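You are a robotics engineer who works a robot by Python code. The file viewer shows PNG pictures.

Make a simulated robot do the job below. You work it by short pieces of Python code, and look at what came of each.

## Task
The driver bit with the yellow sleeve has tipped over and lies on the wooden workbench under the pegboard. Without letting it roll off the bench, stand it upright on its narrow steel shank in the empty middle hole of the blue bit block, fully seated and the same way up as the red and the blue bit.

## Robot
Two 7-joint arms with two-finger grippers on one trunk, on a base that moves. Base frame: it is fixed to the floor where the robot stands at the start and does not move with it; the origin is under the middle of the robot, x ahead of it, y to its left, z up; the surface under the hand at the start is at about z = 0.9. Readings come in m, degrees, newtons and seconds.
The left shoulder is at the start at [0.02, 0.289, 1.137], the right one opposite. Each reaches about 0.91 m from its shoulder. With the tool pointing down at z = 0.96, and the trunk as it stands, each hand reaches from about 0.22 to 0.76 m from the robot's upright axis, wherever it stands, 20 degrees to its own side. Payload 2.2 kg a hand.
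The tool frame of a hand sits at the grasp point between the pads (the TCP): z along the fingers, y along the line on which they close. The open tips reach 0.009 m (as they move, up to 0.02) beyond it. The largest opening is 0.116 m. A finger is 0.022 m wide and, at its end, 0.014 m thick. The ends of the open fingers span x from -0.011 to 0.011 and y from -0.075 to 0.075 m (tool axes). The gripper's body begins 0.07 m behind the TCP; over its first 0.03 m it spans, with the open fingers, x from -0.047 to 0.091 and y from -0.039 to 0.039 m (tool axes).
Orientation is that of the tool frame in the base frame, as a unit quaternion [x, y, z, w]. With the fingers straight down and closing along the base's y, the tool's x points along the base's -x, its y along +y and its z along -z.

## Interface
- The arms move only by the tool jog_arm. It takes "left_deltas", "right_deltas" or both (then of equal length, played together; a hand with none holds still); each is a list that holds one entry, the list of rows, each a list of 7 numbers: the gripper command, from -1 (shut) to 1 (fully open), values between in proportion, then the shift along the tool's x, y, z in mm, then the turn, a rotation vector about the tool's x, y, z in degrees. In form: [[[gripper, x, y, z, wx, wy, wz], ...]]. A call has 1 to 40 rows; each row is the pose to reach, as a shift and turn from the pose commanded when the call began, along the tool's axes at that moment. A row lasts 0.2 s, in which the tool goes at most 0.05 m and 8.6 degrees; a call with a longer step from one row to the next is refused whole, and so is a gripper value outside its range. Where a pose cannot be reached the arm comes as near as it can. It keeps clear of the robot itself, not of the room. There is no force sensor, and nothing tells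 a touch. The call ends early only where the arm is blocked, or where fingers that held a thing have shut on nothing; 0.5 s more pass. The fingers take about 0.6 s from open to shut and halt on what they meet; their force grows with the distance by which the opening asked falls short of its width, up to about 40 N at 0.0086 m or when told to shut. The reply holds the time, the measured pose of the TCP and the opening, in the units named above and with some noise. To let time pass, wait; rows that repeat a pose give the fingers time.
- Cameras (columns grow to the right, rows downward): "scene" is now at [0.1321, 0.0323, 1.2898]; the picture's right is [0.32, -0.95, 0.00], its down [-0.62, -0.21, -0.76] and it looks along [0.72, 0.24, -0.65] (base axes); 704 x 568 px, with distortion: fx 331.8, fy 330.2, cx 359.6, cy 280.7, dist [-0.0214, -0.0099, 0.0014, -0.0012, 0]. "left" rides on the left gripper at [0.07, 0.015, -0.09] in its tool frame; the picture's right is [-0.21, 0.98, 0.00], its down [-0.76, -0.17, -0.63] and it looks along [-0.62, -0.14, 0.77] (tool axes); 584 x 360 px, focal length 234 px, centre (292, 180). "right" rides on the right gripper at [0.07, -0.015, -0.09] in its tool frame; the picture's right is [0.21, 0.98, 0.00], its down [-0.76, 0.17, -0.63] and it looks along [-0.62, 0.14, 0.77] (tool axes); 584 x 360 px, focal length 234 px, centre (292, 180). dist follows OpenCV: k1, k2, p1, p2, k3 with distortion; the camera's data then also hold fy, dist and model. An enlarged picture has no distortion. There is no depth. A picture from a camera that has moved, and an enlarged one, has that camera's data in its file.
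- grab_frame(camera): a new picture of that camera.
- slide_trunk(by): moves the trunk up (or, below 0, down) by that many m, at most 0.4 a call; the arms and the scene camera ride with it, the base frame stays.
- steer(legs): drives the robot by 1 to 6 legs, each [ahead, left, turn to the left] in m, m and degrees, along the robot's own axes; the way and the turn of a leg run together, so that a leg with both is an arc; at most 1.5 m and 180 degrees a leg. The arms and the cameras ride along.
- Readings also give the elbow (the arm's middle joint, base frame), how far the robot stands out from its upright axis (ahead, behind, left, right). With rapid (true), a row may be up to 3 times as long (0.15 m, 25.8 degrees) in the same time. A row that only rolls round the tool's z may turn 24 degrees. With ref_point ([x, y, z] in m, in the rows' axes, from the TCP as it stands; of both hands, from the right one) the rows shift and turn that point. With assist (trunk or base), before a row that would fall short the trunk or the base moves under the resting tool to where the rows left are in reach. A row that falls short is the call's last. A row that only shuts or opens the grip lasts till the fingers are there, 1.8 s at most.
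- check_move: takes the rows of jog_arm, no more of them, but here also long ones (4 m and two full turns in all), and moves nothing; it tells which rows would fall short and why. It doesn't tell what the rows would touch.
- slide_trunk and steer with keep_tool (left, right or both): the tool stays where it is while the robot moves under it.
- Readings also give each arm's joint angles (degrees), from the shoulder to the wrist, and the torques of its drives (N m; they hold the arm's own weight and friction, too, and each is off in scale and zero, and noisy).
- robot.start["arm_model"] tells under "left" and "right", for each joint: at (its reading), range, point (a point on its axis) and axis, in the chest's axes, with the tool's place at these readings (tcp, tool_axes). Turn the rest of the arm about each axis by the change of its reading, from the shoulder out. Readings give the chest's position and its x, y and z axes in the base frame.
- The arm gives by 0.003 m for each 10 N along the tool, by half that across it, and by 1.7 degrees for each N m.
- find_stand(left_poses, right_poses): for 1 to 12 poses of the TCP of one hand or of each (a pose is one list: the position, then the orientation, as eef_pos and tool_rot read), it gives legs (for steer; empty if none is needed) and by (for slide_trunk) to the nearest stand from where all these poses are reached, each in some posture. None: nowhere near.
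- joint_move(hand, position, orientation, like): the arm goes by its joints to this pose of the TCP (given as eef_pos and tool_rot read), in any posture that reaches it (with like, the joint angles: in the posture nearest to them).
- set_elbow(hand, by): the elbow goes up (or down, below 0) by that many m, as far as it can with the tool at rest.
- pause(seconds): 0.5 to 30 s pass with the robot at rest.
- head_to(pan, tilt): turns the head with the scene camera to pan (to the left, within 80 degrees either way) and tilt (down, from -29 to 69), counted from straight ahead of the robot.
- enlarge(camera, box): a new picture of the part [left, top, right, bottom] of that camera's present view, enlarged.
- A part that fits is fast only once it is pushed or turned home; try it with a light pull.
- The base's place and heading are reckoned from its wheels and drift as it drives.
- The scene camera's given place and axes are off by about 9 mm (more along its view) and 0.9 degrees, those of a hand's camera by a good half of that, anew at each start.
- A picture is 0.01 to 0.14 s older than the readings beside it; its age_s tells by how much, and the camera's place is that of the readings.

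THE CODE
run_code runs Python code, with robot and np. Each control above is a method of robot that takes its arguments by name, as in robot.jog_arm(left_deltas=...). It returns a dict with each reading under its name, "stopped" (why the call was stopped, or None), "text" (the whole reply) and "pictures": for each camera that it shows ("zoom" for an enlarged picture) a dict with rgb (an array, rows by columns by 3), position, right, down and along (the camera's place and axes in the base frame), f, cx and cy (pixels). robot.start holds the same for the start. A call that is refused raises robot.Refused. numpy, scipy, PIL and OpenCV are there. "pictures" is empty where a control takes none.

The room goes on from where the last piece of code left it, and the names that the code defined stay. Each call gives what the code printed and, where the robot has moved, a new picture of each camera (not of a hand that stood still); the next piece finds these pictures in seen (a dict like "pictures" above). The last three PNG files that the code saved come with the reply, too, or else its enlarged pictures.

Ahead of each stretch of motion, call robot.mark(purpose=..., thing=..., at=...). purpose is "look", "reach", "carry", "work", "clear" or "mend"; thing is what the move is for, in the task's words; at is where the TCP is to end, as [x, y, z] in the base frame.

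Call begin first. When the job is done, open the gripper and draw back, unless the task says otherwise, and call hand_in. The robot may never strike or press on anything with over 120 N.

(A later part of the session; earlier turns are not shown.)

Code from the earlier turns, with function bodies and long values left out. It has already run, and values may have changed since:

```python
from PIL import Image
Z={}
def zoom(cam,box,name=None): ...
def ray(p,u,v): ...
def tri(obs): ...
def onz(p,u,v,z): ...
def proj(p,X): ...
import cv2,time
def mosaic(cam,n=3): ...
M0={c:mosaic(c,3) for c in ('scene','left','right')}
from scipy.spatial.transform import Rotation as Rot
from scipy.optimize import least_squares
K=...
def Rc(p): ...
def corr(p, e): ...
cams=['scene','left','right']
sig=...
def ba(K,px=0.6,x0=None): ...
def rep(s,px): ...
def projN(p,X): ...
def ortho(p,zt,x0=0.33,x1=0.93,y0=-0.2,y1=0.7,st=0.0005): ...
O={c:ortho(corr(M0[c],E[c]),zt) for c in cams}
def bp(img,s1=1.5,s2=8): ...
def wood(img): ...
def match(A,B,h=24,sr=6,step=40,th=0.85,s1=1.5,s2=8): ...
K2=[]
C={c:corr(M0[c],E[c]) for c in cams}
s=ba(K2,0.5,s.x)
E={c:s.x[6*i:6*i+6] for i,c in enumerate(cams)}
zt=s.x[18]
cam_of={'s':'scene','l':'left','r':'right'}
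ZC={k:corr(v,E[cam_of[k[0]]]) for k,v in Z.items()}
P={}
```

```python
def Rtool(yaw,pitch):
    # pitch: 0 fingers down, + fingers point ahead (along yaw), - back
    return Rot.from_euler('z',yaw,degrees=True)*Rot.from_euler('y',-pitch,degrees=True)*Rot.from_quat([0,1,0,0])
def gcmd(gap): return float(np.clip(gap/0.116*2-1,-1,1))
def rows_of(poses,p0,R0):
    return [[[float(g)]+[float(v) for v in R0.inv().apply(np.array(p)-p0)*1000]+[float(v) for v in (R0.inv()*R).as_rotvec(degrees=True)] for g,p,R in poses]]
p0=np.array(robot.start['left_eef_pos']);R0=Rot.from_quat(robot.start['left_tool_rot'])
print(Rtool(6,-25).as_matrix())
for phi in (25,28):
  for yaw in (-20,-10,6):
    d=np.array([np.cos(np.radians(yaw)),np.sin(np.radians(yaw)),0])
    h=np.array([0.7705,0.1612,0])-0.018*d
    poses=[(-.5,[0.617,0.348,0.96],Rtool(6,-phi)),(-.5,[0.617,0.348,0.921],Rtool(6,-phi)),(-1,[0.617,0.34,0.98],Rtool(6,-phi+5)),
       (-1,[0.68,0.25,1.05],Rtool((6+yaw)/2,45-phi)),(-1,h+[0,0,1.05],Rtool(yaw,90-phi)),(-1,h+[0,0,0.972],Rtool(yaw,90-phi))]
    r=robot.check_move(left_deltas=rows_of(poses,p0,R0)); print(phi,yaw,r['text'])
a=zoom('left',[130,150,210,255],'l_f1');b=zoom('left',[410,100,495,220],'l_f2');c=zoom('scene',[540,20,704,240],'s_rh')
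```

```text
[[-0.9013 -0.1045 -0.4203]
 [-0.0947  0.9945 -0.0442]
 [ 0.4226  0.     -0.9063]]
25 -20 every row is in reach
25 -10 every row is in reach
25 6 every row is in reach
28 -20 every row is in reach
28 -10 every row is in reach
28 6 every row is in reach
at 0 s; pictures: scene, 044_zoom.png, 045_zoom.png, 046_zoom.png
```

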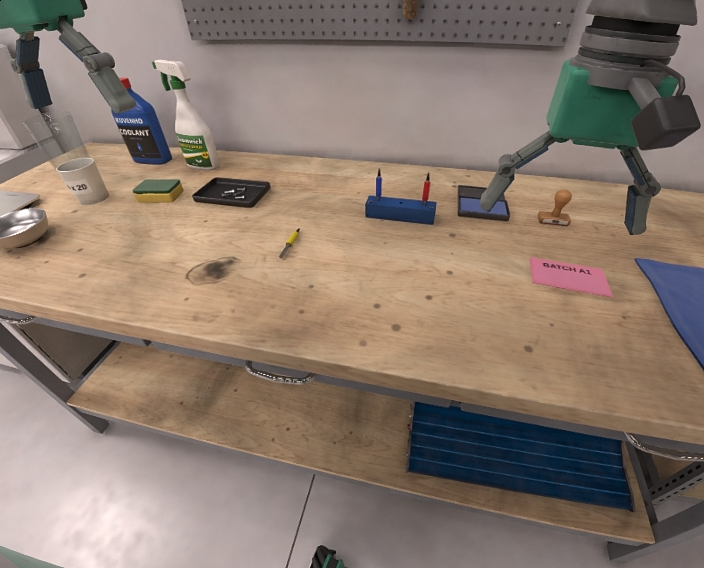

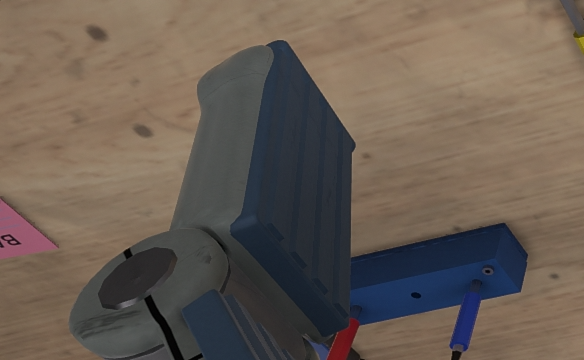

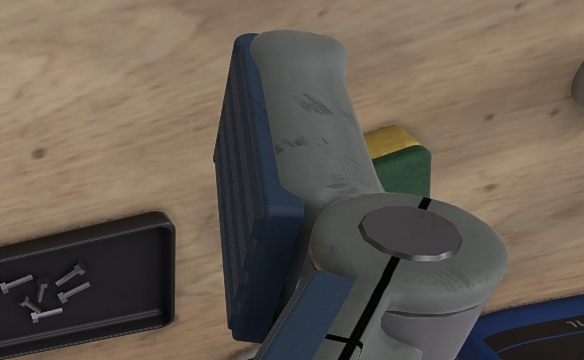

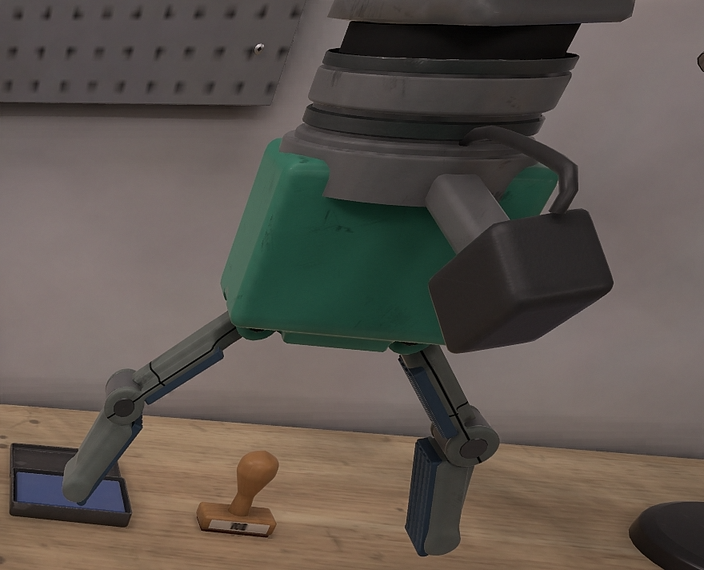

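```python
def intool(p,pos,R):
    q=dict(p);q['position']=R.inv().apply(p['position']-pos)
    for k in('right','down','along'): q[k]=R.inv().apply(p[k])
    return q
def onplane(p,u,v,n,c):
    o,d=ray(p,u,v);n=np.array(n,float);return o+d*(c-o@n)/(d@n)
for nm,e in (('raw',np.zeros(6)),('corr',E['left'])):
    f1=intool(corr(Z['l_f1'],e),p0,R0);f2=intool(corr(Z['l_f2'],e),p0,R0)
    print(nm,f1['position'])
    for uv in ((285,41),(355,146),(254,219),(349,328)): print(' f1',onplane(f1,*uv,[0,1,0],-0.0573))
    for uv in ((236,36),(213,160),(267,207),(228,327)): print(' f2',onplane(f2,*uv,[0,1,0],0.0573))
    # mirror triangulation of knuckle cap
    m=dict(f2); S_=np.array([1,-1,1.])
    for k in('position','right','down','along'): m[k]=f2[k]*S_
    print(' knuckle',tri([(f1,139,276),(m,410,231)]),tri([(f1,285,41),(m,236,36)]),tri([(f1,355,146),(m,213,160)]))
AM=robot.start['arm_model']['left'];chP=np.array(robot.start['chest position']);chR=np.array(robot.start['chest axes']).T
def fk(q):
    T=np.eye(4);pts=[]
    for i in range(7):
        p=np.array(AM['point'][i]);a=np.array(AM['axis'][i]);a/=np.linalg.norm(a)
        pts.append(chP+chR@(T[:3,:3]@p+T[:3,3]))
        R=Rot.from_rotvec(a*np.radians(q[i]-AM['at'][i])).as_matrix();Ti=np.eye(4);Ti[:3,:3]=R;Ti[:3,3]=p-R@p;T=T@Ti
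    return chP+chR@(T[:3,:3]@AM['tcp']+T[:3,3]),Rot.from_matrix(chR@T[:3,:3]@np.array(AM['tool_axes']).T),pts
def ik(q,p,R):
    q=np.array(q,float)
    for it in range(30):
        def err(q):
            a,b,_=fk(q);return np.r_[p-a,(R*b.inv()).as_rotvec()*0.3]
        e=err(q)
        if np.linalg.norm(e)<1e-4:break
        J=np.array([(e-err(q+np.eye(7)[i]*0.01))/0.01 for i in range(7)]).T
        q+=J.T@np.linalg.solve(J@J.T+1e-8*np.eye(6),e)
    return q
print(fk(AM['at'])[0])
q=np.array(AM['at']);
way=[(p0,0,0),(np.array([0.617,0.348,0.921]),6,-27),(np.array([0.617,0.34,0.98]),6,-22),(np.array([0.753,0.165,1.04]),-14,63),(np.array([0.753,0.165,0.972]),-14,63)]
for A,B in zip(way,way[1:]):
    for t in np.linspace(0,1,13)[1:]:
        q=ik(q,A[0]+(B[0]-A[0])*t,Rtool(A[1]+(B[1]-A[1])*t,A[2]+(B[2]-A[2])*t))
        if round(t*12)%4==0: print(np.round(q),fk(q)[2][3])
```

```text
raw [ 0.0695  0.0173 -0.0906]
 f1 [ 0.0175 -0.0573  0.0052]
 f1 [-0.0034 -0.0573  0.005 ]
 f1 [ 0.0064 -0.0573 -0.0195]
 f1 [-0.0184 -0.0573 -0.0192]
 f2 [ 0.0275  0.0573 -0.0147]
 f2 [ 0.0103  0.0573 -0.0143]
 f2 [ 0.0125  0.0573 -0.0273]
 f2 [-0.0097  0.0573 -0.0251]
 knuckle (array([-0.0023, -0.0811, -0.0189]), [0.7, 0.7]) (array([-0.0048, -0.0886,  0.045 ]), [0.6, 0.6]) (array([-0.0324, -0.0865,  0.0418]), [0.7, 0.7])
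corr [ 0.0692  0.0164 -0.0903]
 f1 [ 0.017  -0.0573  0.0028]
 f1 [-0.0036 -0.0573  0.0025]
 f1 [ 0.0061 -0.0573 -0.0213]
 f1 [-0.0185 -0.0573 -0.0212]
 f2 [ 0.0255  0.0573 -0.0122]
 f2 [ 0.0079  0.0573 -0.0121]
 f2 [ 0.0103  0.0573 -0.0255]
 f2 [-0.0123  0.0573 -0.0237]
 knuckle (array([ 0.0014, -0.076 , -0.0239]), [0.0, 0.0]) (array([ 0.0007, -0.0805,  0.032 ]), [0.0, 0.0]) (array([-0.0256, -0.0795,  0.0305]), [0.0, 0.0])
[0.4049 0.4589 1.2073]
[150.  -2. -24.  90.  11. -72. -24.] [0.2281 0.2874 1.4374]
[129.  -2. -21.  71.  14. -79. -16.] [0.3196 0.2862 1.346 ]
[ 100.    2.  -18.   27.   16. -101.   -4.] [0.383  0.309  1.1699]
[104.   1. -18.  33.  16. -98.  -5.] [0.3796 0.3018 1.1989]
[108.  -0. -18.  37.  16. -96.  -5.] [0.3749 0.296  1.2226]
[112.  -1. -19.  41.  16. -95.  -5.] [0.3694 0.2911 1.2433]
[126.  -9. -15.  65.  21. -58. -12.] [0.3277 0.2364 1.3271]
[134.  -9.  -4.  80.  27. -20. -23.] [0.301  0.2322 1.3638]
[127.   8.  22.  85.  16.  18. -38.] [0.3263 0.3261 1.3323]
[124.   9.  23.  85.  14.  20. -38.] [0.3348 0.3306 1.3172]
[121.   9.  24.  84.  12.  22. -38.] [0.3428 0.3343 1.3014]
[119.  10.  25.  84.  10.  24. -37.] [0.3503 0.3372 1.2848]
at 0 s; pictures: none, as the robot has not moved
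```

```python
CMD=dict(p=p0.copy(),R=Rot.from_quat([0,1,0,0]))
LOG=[]
def go(poses):
    r=robot.jog_arm(left_deltas=rows_of(poses,CMD['p'],CMD['R']))
    CMD['p']=np.array(poses[-1][1],float);CMD['R']=poses[-1][2]
    LOG.append(r)
    print('stopped:',r['stopped'])
    for k in ('t','left_eef_pos','left_tool_rot','left_finger_gap','left_joint angles','left_joint torques','chest position','robot x, y, heading'): print(k,r.get(k))
    print('cmd',CMD['p'],'rot err',(Rot.from_quat(r['left_tool_rot'])*CMD['R'].inv()).as_rotvec(degrees=True))
    return r
def ss(t): return t*t*(3-2*t)
pre=np.array([0.614,0.3475,0.958])
N=15;poses=[]
c1=np.array([0.60,0.355,1.06])
for i in range(1,N+1):
    t=ss(i/N)
    p=(1-t)**2*p0+2*t*(1-t)*c1+t*t*pre
    poses.append((gcmd(0.116+(0.030-0.116)*min(1,i/8)),p,Rtool(6*t,-25*t)))
print(robot.check_move(left_deltas=rows_of(poses,CMD['p'],CMD['R']))['text'])
robot.mark(purpose='reach',thing='driver bit with the yellow sleeve',at=[0.614,0.3475,0.922])
r=go(poses);print(r['text'])
```

```text
every row is in reach
stopped: None
t 4.3
left_eef_pos [0.6107, 0.3459, 0.9594]
left_tool_rot [-0.053, 0.975, -0.011, -0.217]
left_finger_gap 0.0287
left_joint angles [110.3, -0.3, -17.3, 41.5, 14.9, -95.3, -5.3]
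left_joint torques [21.37, -0.14, -1.56, -6.26, -0.03, -0.68, -0.26]
chest position [0.006, 0.0014, 1.136]
robot x, y, heading [0.0008, -0.0006, -0.1]
cmd [0.614  0.3475 0.958 ] rot err [0.0788 0.0991 0.2033]
t: 4.3
left_eef_pos: [0.6107, 0.3459, 0.9594]
left_tool_rot: [-0.053, 0.975, -0.011, -0.217]
left_finger_gap: 0.0287
left_joint angles: [110.3, -0.3, -17.3, 41.5, 14.9, -95.3, -5.3]
left_joint torques: [21.37, -0.14, -1.56, -6.26, -0.03, -0.68, -0.26]
left_elbow: [0.3686, 0.2977, 1.2342]
right_eef_pos: [0.4697, -0.0583, 1.1218]
right_tool_rot: [0.0, 1.0, -0.001, -0.001]
right_finger_gap: 0.1144
right_joint angles: [154.4, -6.2, 30.6, 90.9, -8.8, -64.0, 34.1]
right_joint torques: [15.19, 6.93, 0.74, -7.49, -0.03, -0.13, -0.01]
right_elbow: [0.1992, -0.2325, 1.4514]
left joints allow a turn about the tool's z of: [180.0, -190.0]
trunk travel left (down, up): [-0.281, 0.209]
robot x, y, heading: [0.0008, -0.0006, -0.1]
stands out: [0.757, 0.274, 0.402, 0.35]
chest position: [0.006, 0.0014, 1.136]
chest axes: [[1.0, 0.0, -0.0048], [0.0, 1.0, -0.0013], [0.0048, 0.0013, 1.0]]
head pan, tilt: [18.6, 40.4]
at 4 s; pictures: scene, left
```

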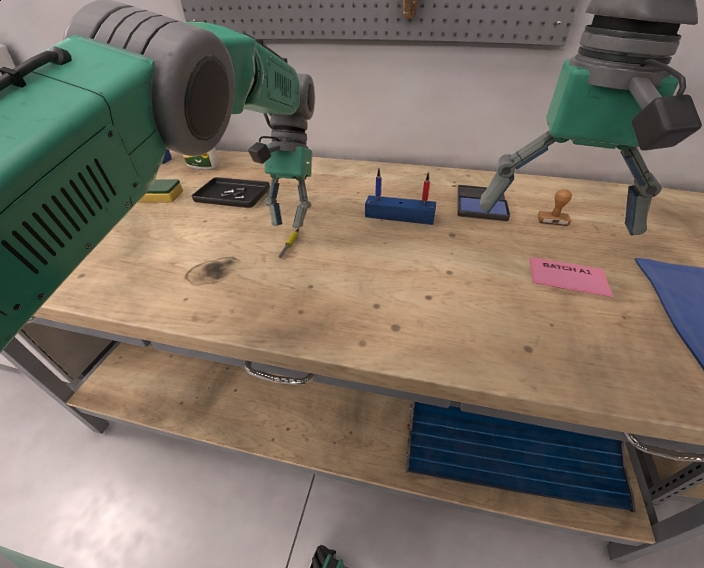

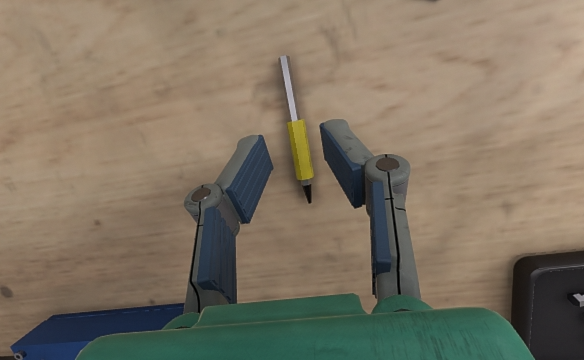

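```python
print({k:v for k,v in r['pictures']['left'].items() if k!='rgb'})
print({k:v for k,v in seen['left'].items() if k!='rgb'})
M1={c:mosaic(c,3) for c in ('scene','left','right')}
for c in cams: print(c,M1[c]['position'],M1[c]['along'],M1[c]['tiles'][-1]['position'])
a=zoom('scene',[258,195,328,262],'s_1');b=zoom('left',[215,105,385,215],'l_1');c=zoom('right',[474,160,584,230],'r_1')
for n,p in (('a',a),('b',b),('c',c)): Image.fromarray(cv2.resize(p['rgb'],None,fx=2,fy=2,interpolation=cv2.INTER_CUBIC)).save(n+'.png')
```

```text
Traceback (most recent call last):
  File "code12", line 2, in <module>
    print({k:v for k,v in r['pictures']['left'].items() if k!='rgb'})
                          ~~~~~~~~~~~~~^^^^^^^^
KeyError: 'left'
at 4 s; pictures: none, as the robot has not moved
```

```python
print({k:v for k,v in seen['left'].items() if k!='rgb'})
M1={c:mosaic(c,3) for c in ('scene','left','right')}
for c in cams: print(c,M1[c]['position'],M1[c]['along'],M1[c]['tiles'][-1]['position'])
a=zoom('scene',[258,195,328,262],'s_1');b=zoom('left',[215,105,385,215],'l_1');c=zoom('right',[474,160,584,230],'r_1')
def show(**kw):
    for n,p in kw.items(): Image.fromarray(cv2.resize(p['rgb'],None,fx=2,fy=2,interpolation=cv2.INTER_CUBIC)).save(n+'.png')
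show(a=a,b=b,c=c)
```

```text
{'position': array([0.586 , 0.3593, 1.071 ]), 'right': array([ 0.0893,  0.9917, -0.0925]), 'down': array([ 0.9655, -0.0634,  0.2525]), 'along': array([ 0.2445, -0.1119, -0.9632]), 'f': 233.8, 'cx': 292.0, 'cy': 180.0, 'age_s': 0.026}
scene [0.134  0.0318 1.2897] [ 0.7185  0.2422 -0.652 ] [0.134  0.0318 1.2897]
left [0.586  0.3593 1.071 ] [ 0.2445 -0.1119 -0.9632] [0.586  0.3593 1.071 ]
right [ 0.4008 -0.0748  1.2121] [ 0.6163  0.1344 -0.776 ] [ 0.4008 -0.0748  1.2121]
at 4 s; pictures: a.png, b.png, c.png
```

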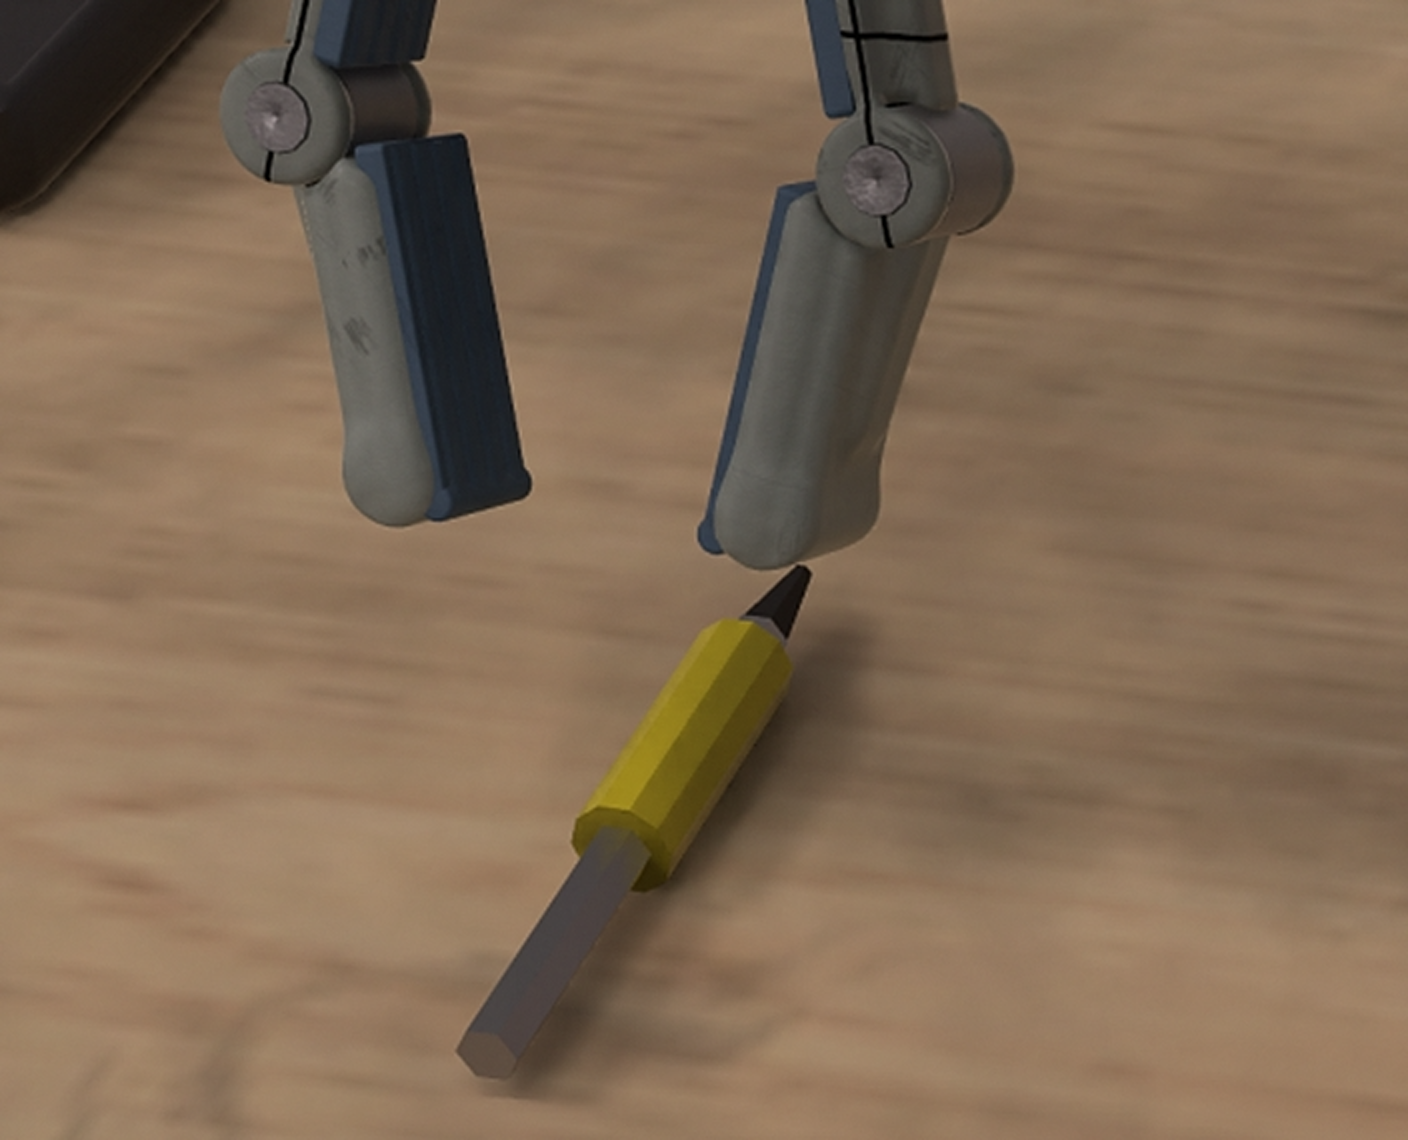

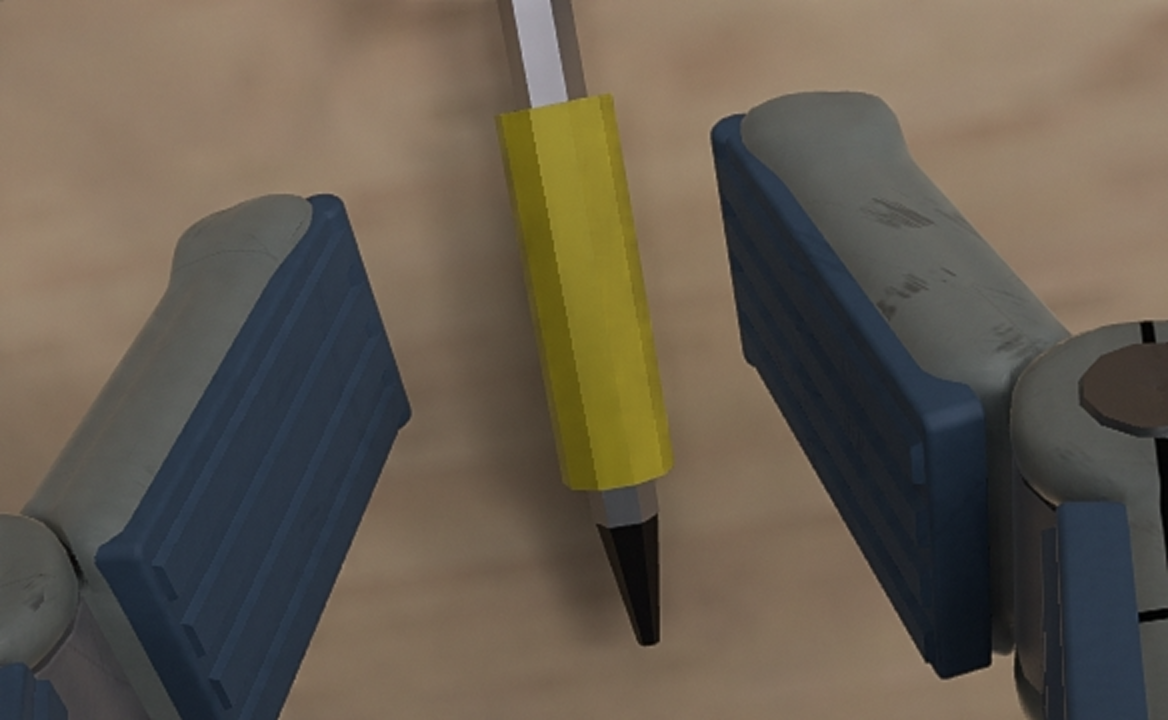

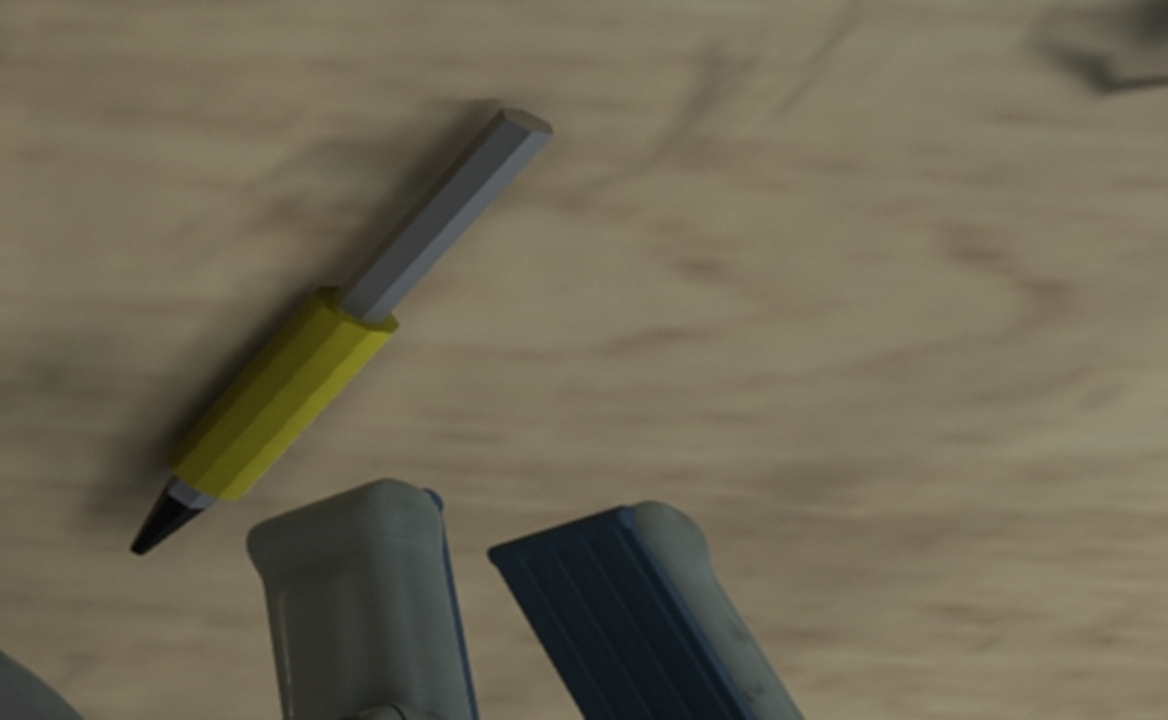

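```python
VIEWS={}   # name -> (cam, mosaic)
for c in cams: VIEWS[c+'0']=(c,M0[c]);VIEWS[c+'1']=(c,M1[c])
DV={n:np.zeros(6) for n in VIEWS}
def cview(n,p=None): 
    c,m=VIEWS[n]; return corr(m if p is None else p,E[c]+DV[n])
MT={}
def domatch(a,b,sr=8,**kw):
    A,B=cview(a),cview(b);oa,X=ortho(A,zt,**kw);ob,_=ortho(B,zt,**kw)
    m=match(oa,ob,sr=sr,step=30)
    if len(m)==0: print(a,b,'none');return
    Xa=X[m[:,0].astype(int),m[:,1].astype(int)];Xb=Xa-np.c_[m[:,2:4],np.zeros(len(m))]*0.0005
    ua,ub=projN(A,Xa),projN(B,Xb)
    H,ok=cv2.findHomography(Xa[:,:2]*1000,Xb[:,:2]*1000,cv2.RANSAC,0.4);ok=ok.ravel()>0
    MT[a,b]=(ua[ok],ub[ok]);print(a,b,len(m),ok.sum(),np.median(m[:,2:4],0)/2)
def onzN(p,uv,z):
    d=p['along']+np.outer((uv[:,0]-p['cx'])/p['f'],p['right'])+np.outer((uv[:,1]-p['cy'])/p['f'],p['down'])
    return p['position']+d*((z-p['position'][2])/d[:,2])[:,None]
sv=np.r_[[.0006]*3,np.radians([.06]*3)]
def ba2():
    global zt
    names=list(VIEWS)
    def res(x):
        e={c:x[6*i:6*i+6] for i,c in enumerate(cams)};z=x[18]
        dv={n:x[19+6*i:25+6*i] for i,n in enumerate(names)}
        C={n:corr(VIEWS[n][1],e[VIEWS[n][0]]+dv[n]) for n in names}
        r=[e[c]/sig[c] for c in cams]+[dv[n]/sv for n in names]
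        for (a,b),(ua,ub) in MT.items(): r.append(((onzN(C[a],ua,z)-onzN(C[b],ub,z))[:,:2]/0.0004).ravel())
        return np.concatenate(r)
    x0=np.concatenate([E[c] for c in cams]+[[zt]]+[DV[n] for n in names])
    s=least_squares(res,x0,x_scale=0.01);cov=np.linalg.inv(s.jac.T@s.jac)
    for i,c in enumerate(cams): E[c]=s.x[6*i:6*i+6];print(c,E[c][:3]*1000,np.degrees(E[c][3:]))
    for i,n in enumerate(names): DV[n]=s.x[19+6*i:25+6*i];print('  ',n,DV[n][:3]*1000,np.degrees(DV[n][3:]))
    zt=s.x[18];print('zt',zt,np.sqrt(cov[18,18]),'rms mm',np.sqrt(np.mean(s.fun[18+6*len(names):]**2))*.4)
for a,b in (('scene0','left0'),('scene0','right0'),('left0','right0'),('scene0','scene1'),('right0','right1'),('left0','left1'),('scene0','left1')): domatch(a,b,sr=14)
ba2()
s1,l1,r1=cview('scene1',Z['s_1']),cview('left1',Z['l_1']),cview('right1',Z['r_1'])
def tri2(obs): return tri([(p,u/2,v/2) for p,u,v in obs])
pm=np.array(LOG[-1]['left_eef_pos']);Rm=Rot.from_quat(LOG[-1]['left_tool_rot'])
Q=dict(tip=tri2([(s1,803,570),(l1,649,643),(r1,137,550)]),
 butt=tri2([(s1,488,1055),(r1,527,121)]),
 sl0=tri2([(s1,622,849),(l1,554,106),(r1,359,312)]),
 Lnear=tri2([(s1,440,505),(l1,729,132),(r1,624,516)]),
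 Lfar=tri2([(s1,518,483),(l1,758,350),(r1,497,556)]),
 Rnear=tri2([(s1,712,538),(l1,328,210),(r1,432,499)]),
 Lbase=tri2([(s1,383,145),(l1,928,425)]),Lbasefar=tri2([(s1,462,137),(l1,943,675)]),
 Rbase=tri2([(s1,781,188),(l1,138,555)]))
for k,v in Q.items(): print(k,v,Rm.inv().apply(v[0]-pm))
```

```text
scene0 left0 676 636 [ 0.0086 -0.0112]
scene0 right0 444 424 [ 0.014  -0.0074]
left0 right0 314 306 [0.0024 0.0138]
scene0 scene1 840 832 [-0.0724 -0.1173]
right0 right1 420 416 [-0.0264  0.0646]
left0 left1 68 65 [ 1.4185 -0.2116]
scene0 left1 97 89 [0.9533 1.9083]
scene [-3.4091  2.4203  0.9237] [-1.2217 -0.5883  0.352 ]
left [-2.7119  0.3288  2.469 ] [-0.5537  0.0745 -0.4502]
right [1.6676 2.5539 2.1157] [ 0.0806 -0.297  -0.016 ]
   scene0 [-0.05   -0.0492  0.0138] [-0.01   -0.0042  0.0015]
   scene1 [ 0.0009  0.0841 -0.0086] [-0.0046 -0.0028  0.0026]
   left0 [-0.5125  0.1967  0.081 ] [-0.0162 -0.075  -0.0243]
   left1 [ 0.404  -0.1836 -0.0254] [-0.0033  0.0777  0.0084]
   right0 [0.007  0.0886 0.0393] [ 0.0062 -0.0061 -0.0014]
   right1 [0.0597 0.0135 0.0084] [-0.0034 -0.0043  0.0008]
zt 0.9003878129848399 0.0015878378322923845 rms mm 0.10116654179248089
tip (array([0.6478, 0.3499, 0.9066]), [0.4, 0.1, 0.4]) [-0.0562 -0.0001  0.032 ]
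butt (array([0.5487, 0.3392, 0.9064]), [0.1, 0.1]) [ 0.034  -0.0001  0.0744]
sl0 (array([0.5886, 0.3438, 0.9066]), [0.2, 0.1, 0.2]) [-0.0023  0.0002  0.0573]
Lnear (array([0.591 , 0.3604, 0.9483]), [0.2, 0.1, 0.2]) [0.0116 0.0165 0.0177]
Lfar (array([0.6095, 0.3622, 0.9398]), [0.3, 0.1, 0.3]) [-0.0088  0.0163  0.0176]
Rnear (array([0.5945, 0.3285, 0.9481]), [0.3, 0.1, 0.2]) [ 0.0114 -0.0156  0.0179]
Lbase (array([0.6065, 0.3694, 0.984 ]), [0.1, 0.1]) [ 0.0119  0.0239 -0.0215]
Lbasefar (array([0.6251, 0.3715, 0.975 ]), [0.0, 0.0]) [-0.0089  0.024  -0.0213]
Rbase (array([0.6117, 0.323 , 0.9838]), [0.0, 0.0]) [ 0.0117 -0.0229 -0.0214]
at 4 s; pictures: none, as the robot has not moved
```

```python
ax=np.array([np.cos(np.radians(6.1)),np.sin(np.radians(6.1)),0]);ay=np.cross([0,0,1],ax)
d=0.005*ax-0.0004*ay+np.array([0,0,-0.036])
G=gcmd(0.030)
def line(d,N,g,R=None):
    R0_=CMD['R'];rv=np.zeros(3) if R is None else (R*R0_.inv()).as_rotvec()
    return [(g,CMD['p']+np.array(d)*ss(i/N),Rot.from_rotvec(rv*ss(i/N))*R0_) for i in range(1,N+1)]
robot.mark(purpose='reach',thing='driver bit with the yellow sleeve',at=[float(v) for v in pm+d])
r=go(line(d,6,G))
a=zoom('scene',[258,205,328,272],'s_2');b=zoom('left',[215,85,385,205],'l_2');c=zoom('right',[474,160,584,230],'r_2')
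show(a=a,b=b,c=c)
print(b['position']-Z['l_1']['position'])
```

```text
stopped: None
t 6.1
left_eef_pos [0.6175, 0.3462, 0.9236]
left_tool_rot [-0.053, 0.975, -0.011, -0.217]
left_finger_gap 0.0287
left_joint angles [105.4, 0.5, -16.7, 37.2, 14.9, -94.4, -4.6]
left_joint torques [21.42, 0.09, -1.05, -6.0, 0.04, -0.83, -0.21]
chest position [0.006, 0.0015, 1.136]
robot x, y, heading [0.0008, -0.0006, -0.1]
cmd [0.619  0.3476 0.922 ] rot err [0.0788 0.0991 0.2033]
[ 0.0061  0.0008 -0.0367]
at 6 s; pictures: scene, left, a.png, b.png, c.png
```

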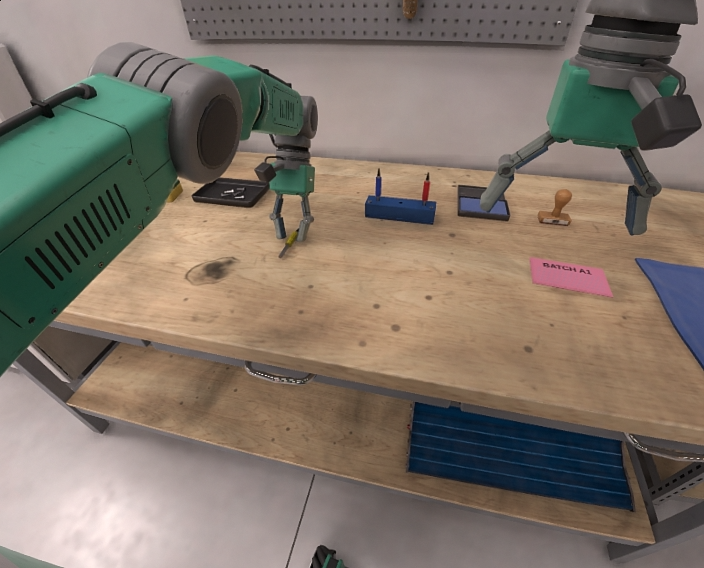

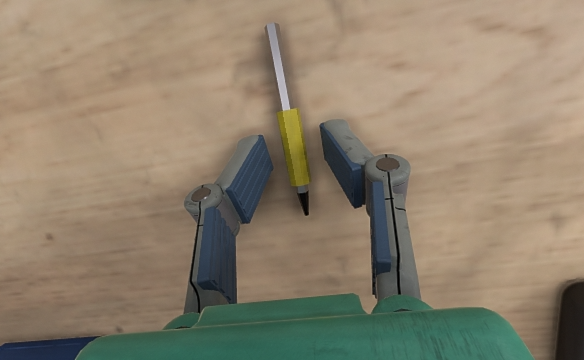

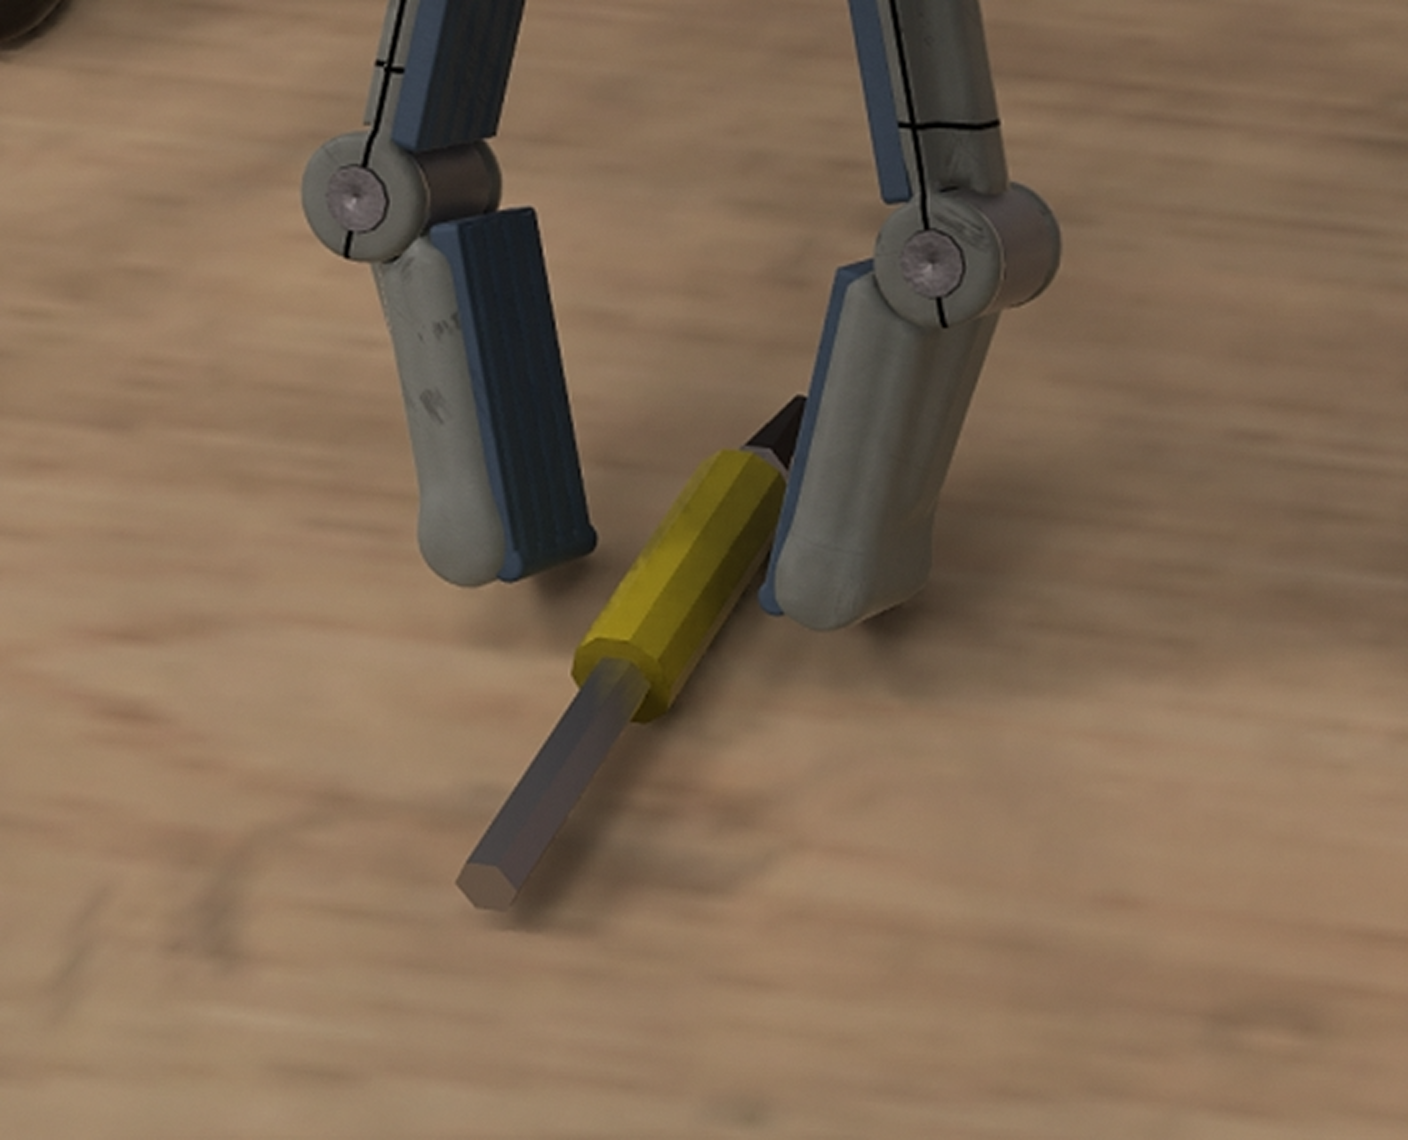

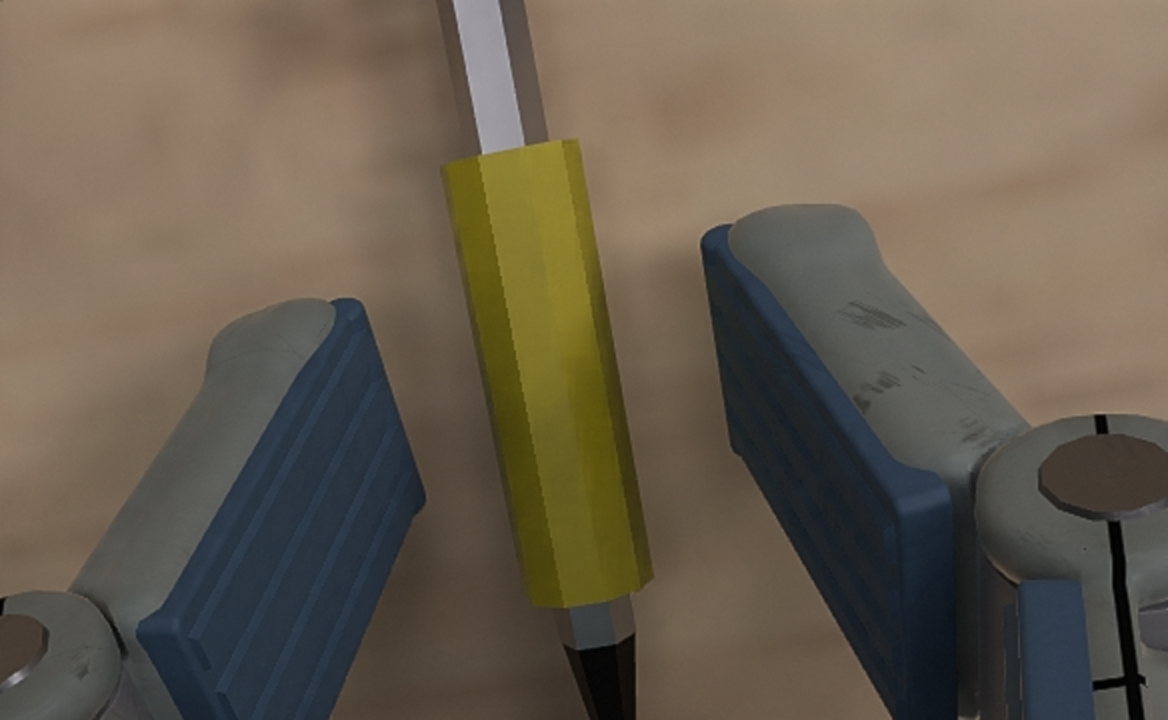

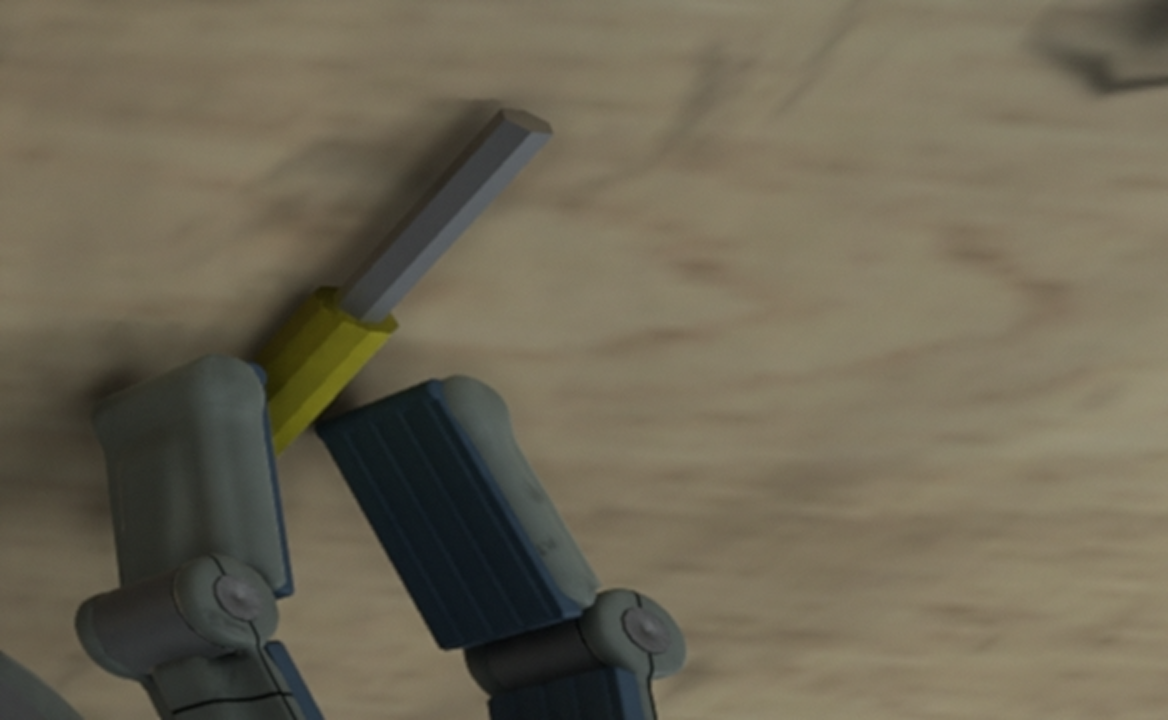

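```python
zoom('left',[210,10,390,225],'l_2b')
robot.mark(purpose='reach',thing='driver bit with the yellow sleeve',at=[0.617,0.346,0.923])
r=go([(gcmd(0.014),CMD['p'],CMD['R']),(-1,CMD['p'],CMD['R'])])
a=zoom('scene',[258,205,328,272],'s_3');b=zoom('left',[210,10,390,225],'l_3');c=zoom('right',[474,160,584,230],'r_3')
show(a=a,b=b,c=c)
print(b['position']-Z['l_2']['position'])
```

```text
stopped: None
t 7.0
left_eef_pos [0.6175, 0.3466, 0.9233]
left_tool_rot [-0.051, 0.974, -0.011, -0.219]
left_finger_gap 0.0109
left_joint angles [105.2, 0.6, -16.7, 36.9, 15.0, -94.7, -4.7]
left_joint torques [22.02, 0.21, -1.53, -5.84, 0.0, -0.77, -0.25]
chest position [0.0061, 0.0015, 1.136]
robot x, y, heading [0.0008, -0.0006, -0.1]
cmd [0.619  0.3476 0.922 ] rot err [ 0.0163  0.3448 -0.0169]
[-0.0003  0.001  -0.0002]
at 7 s; pictures: scene, left, a.png, b.png, c.png
```

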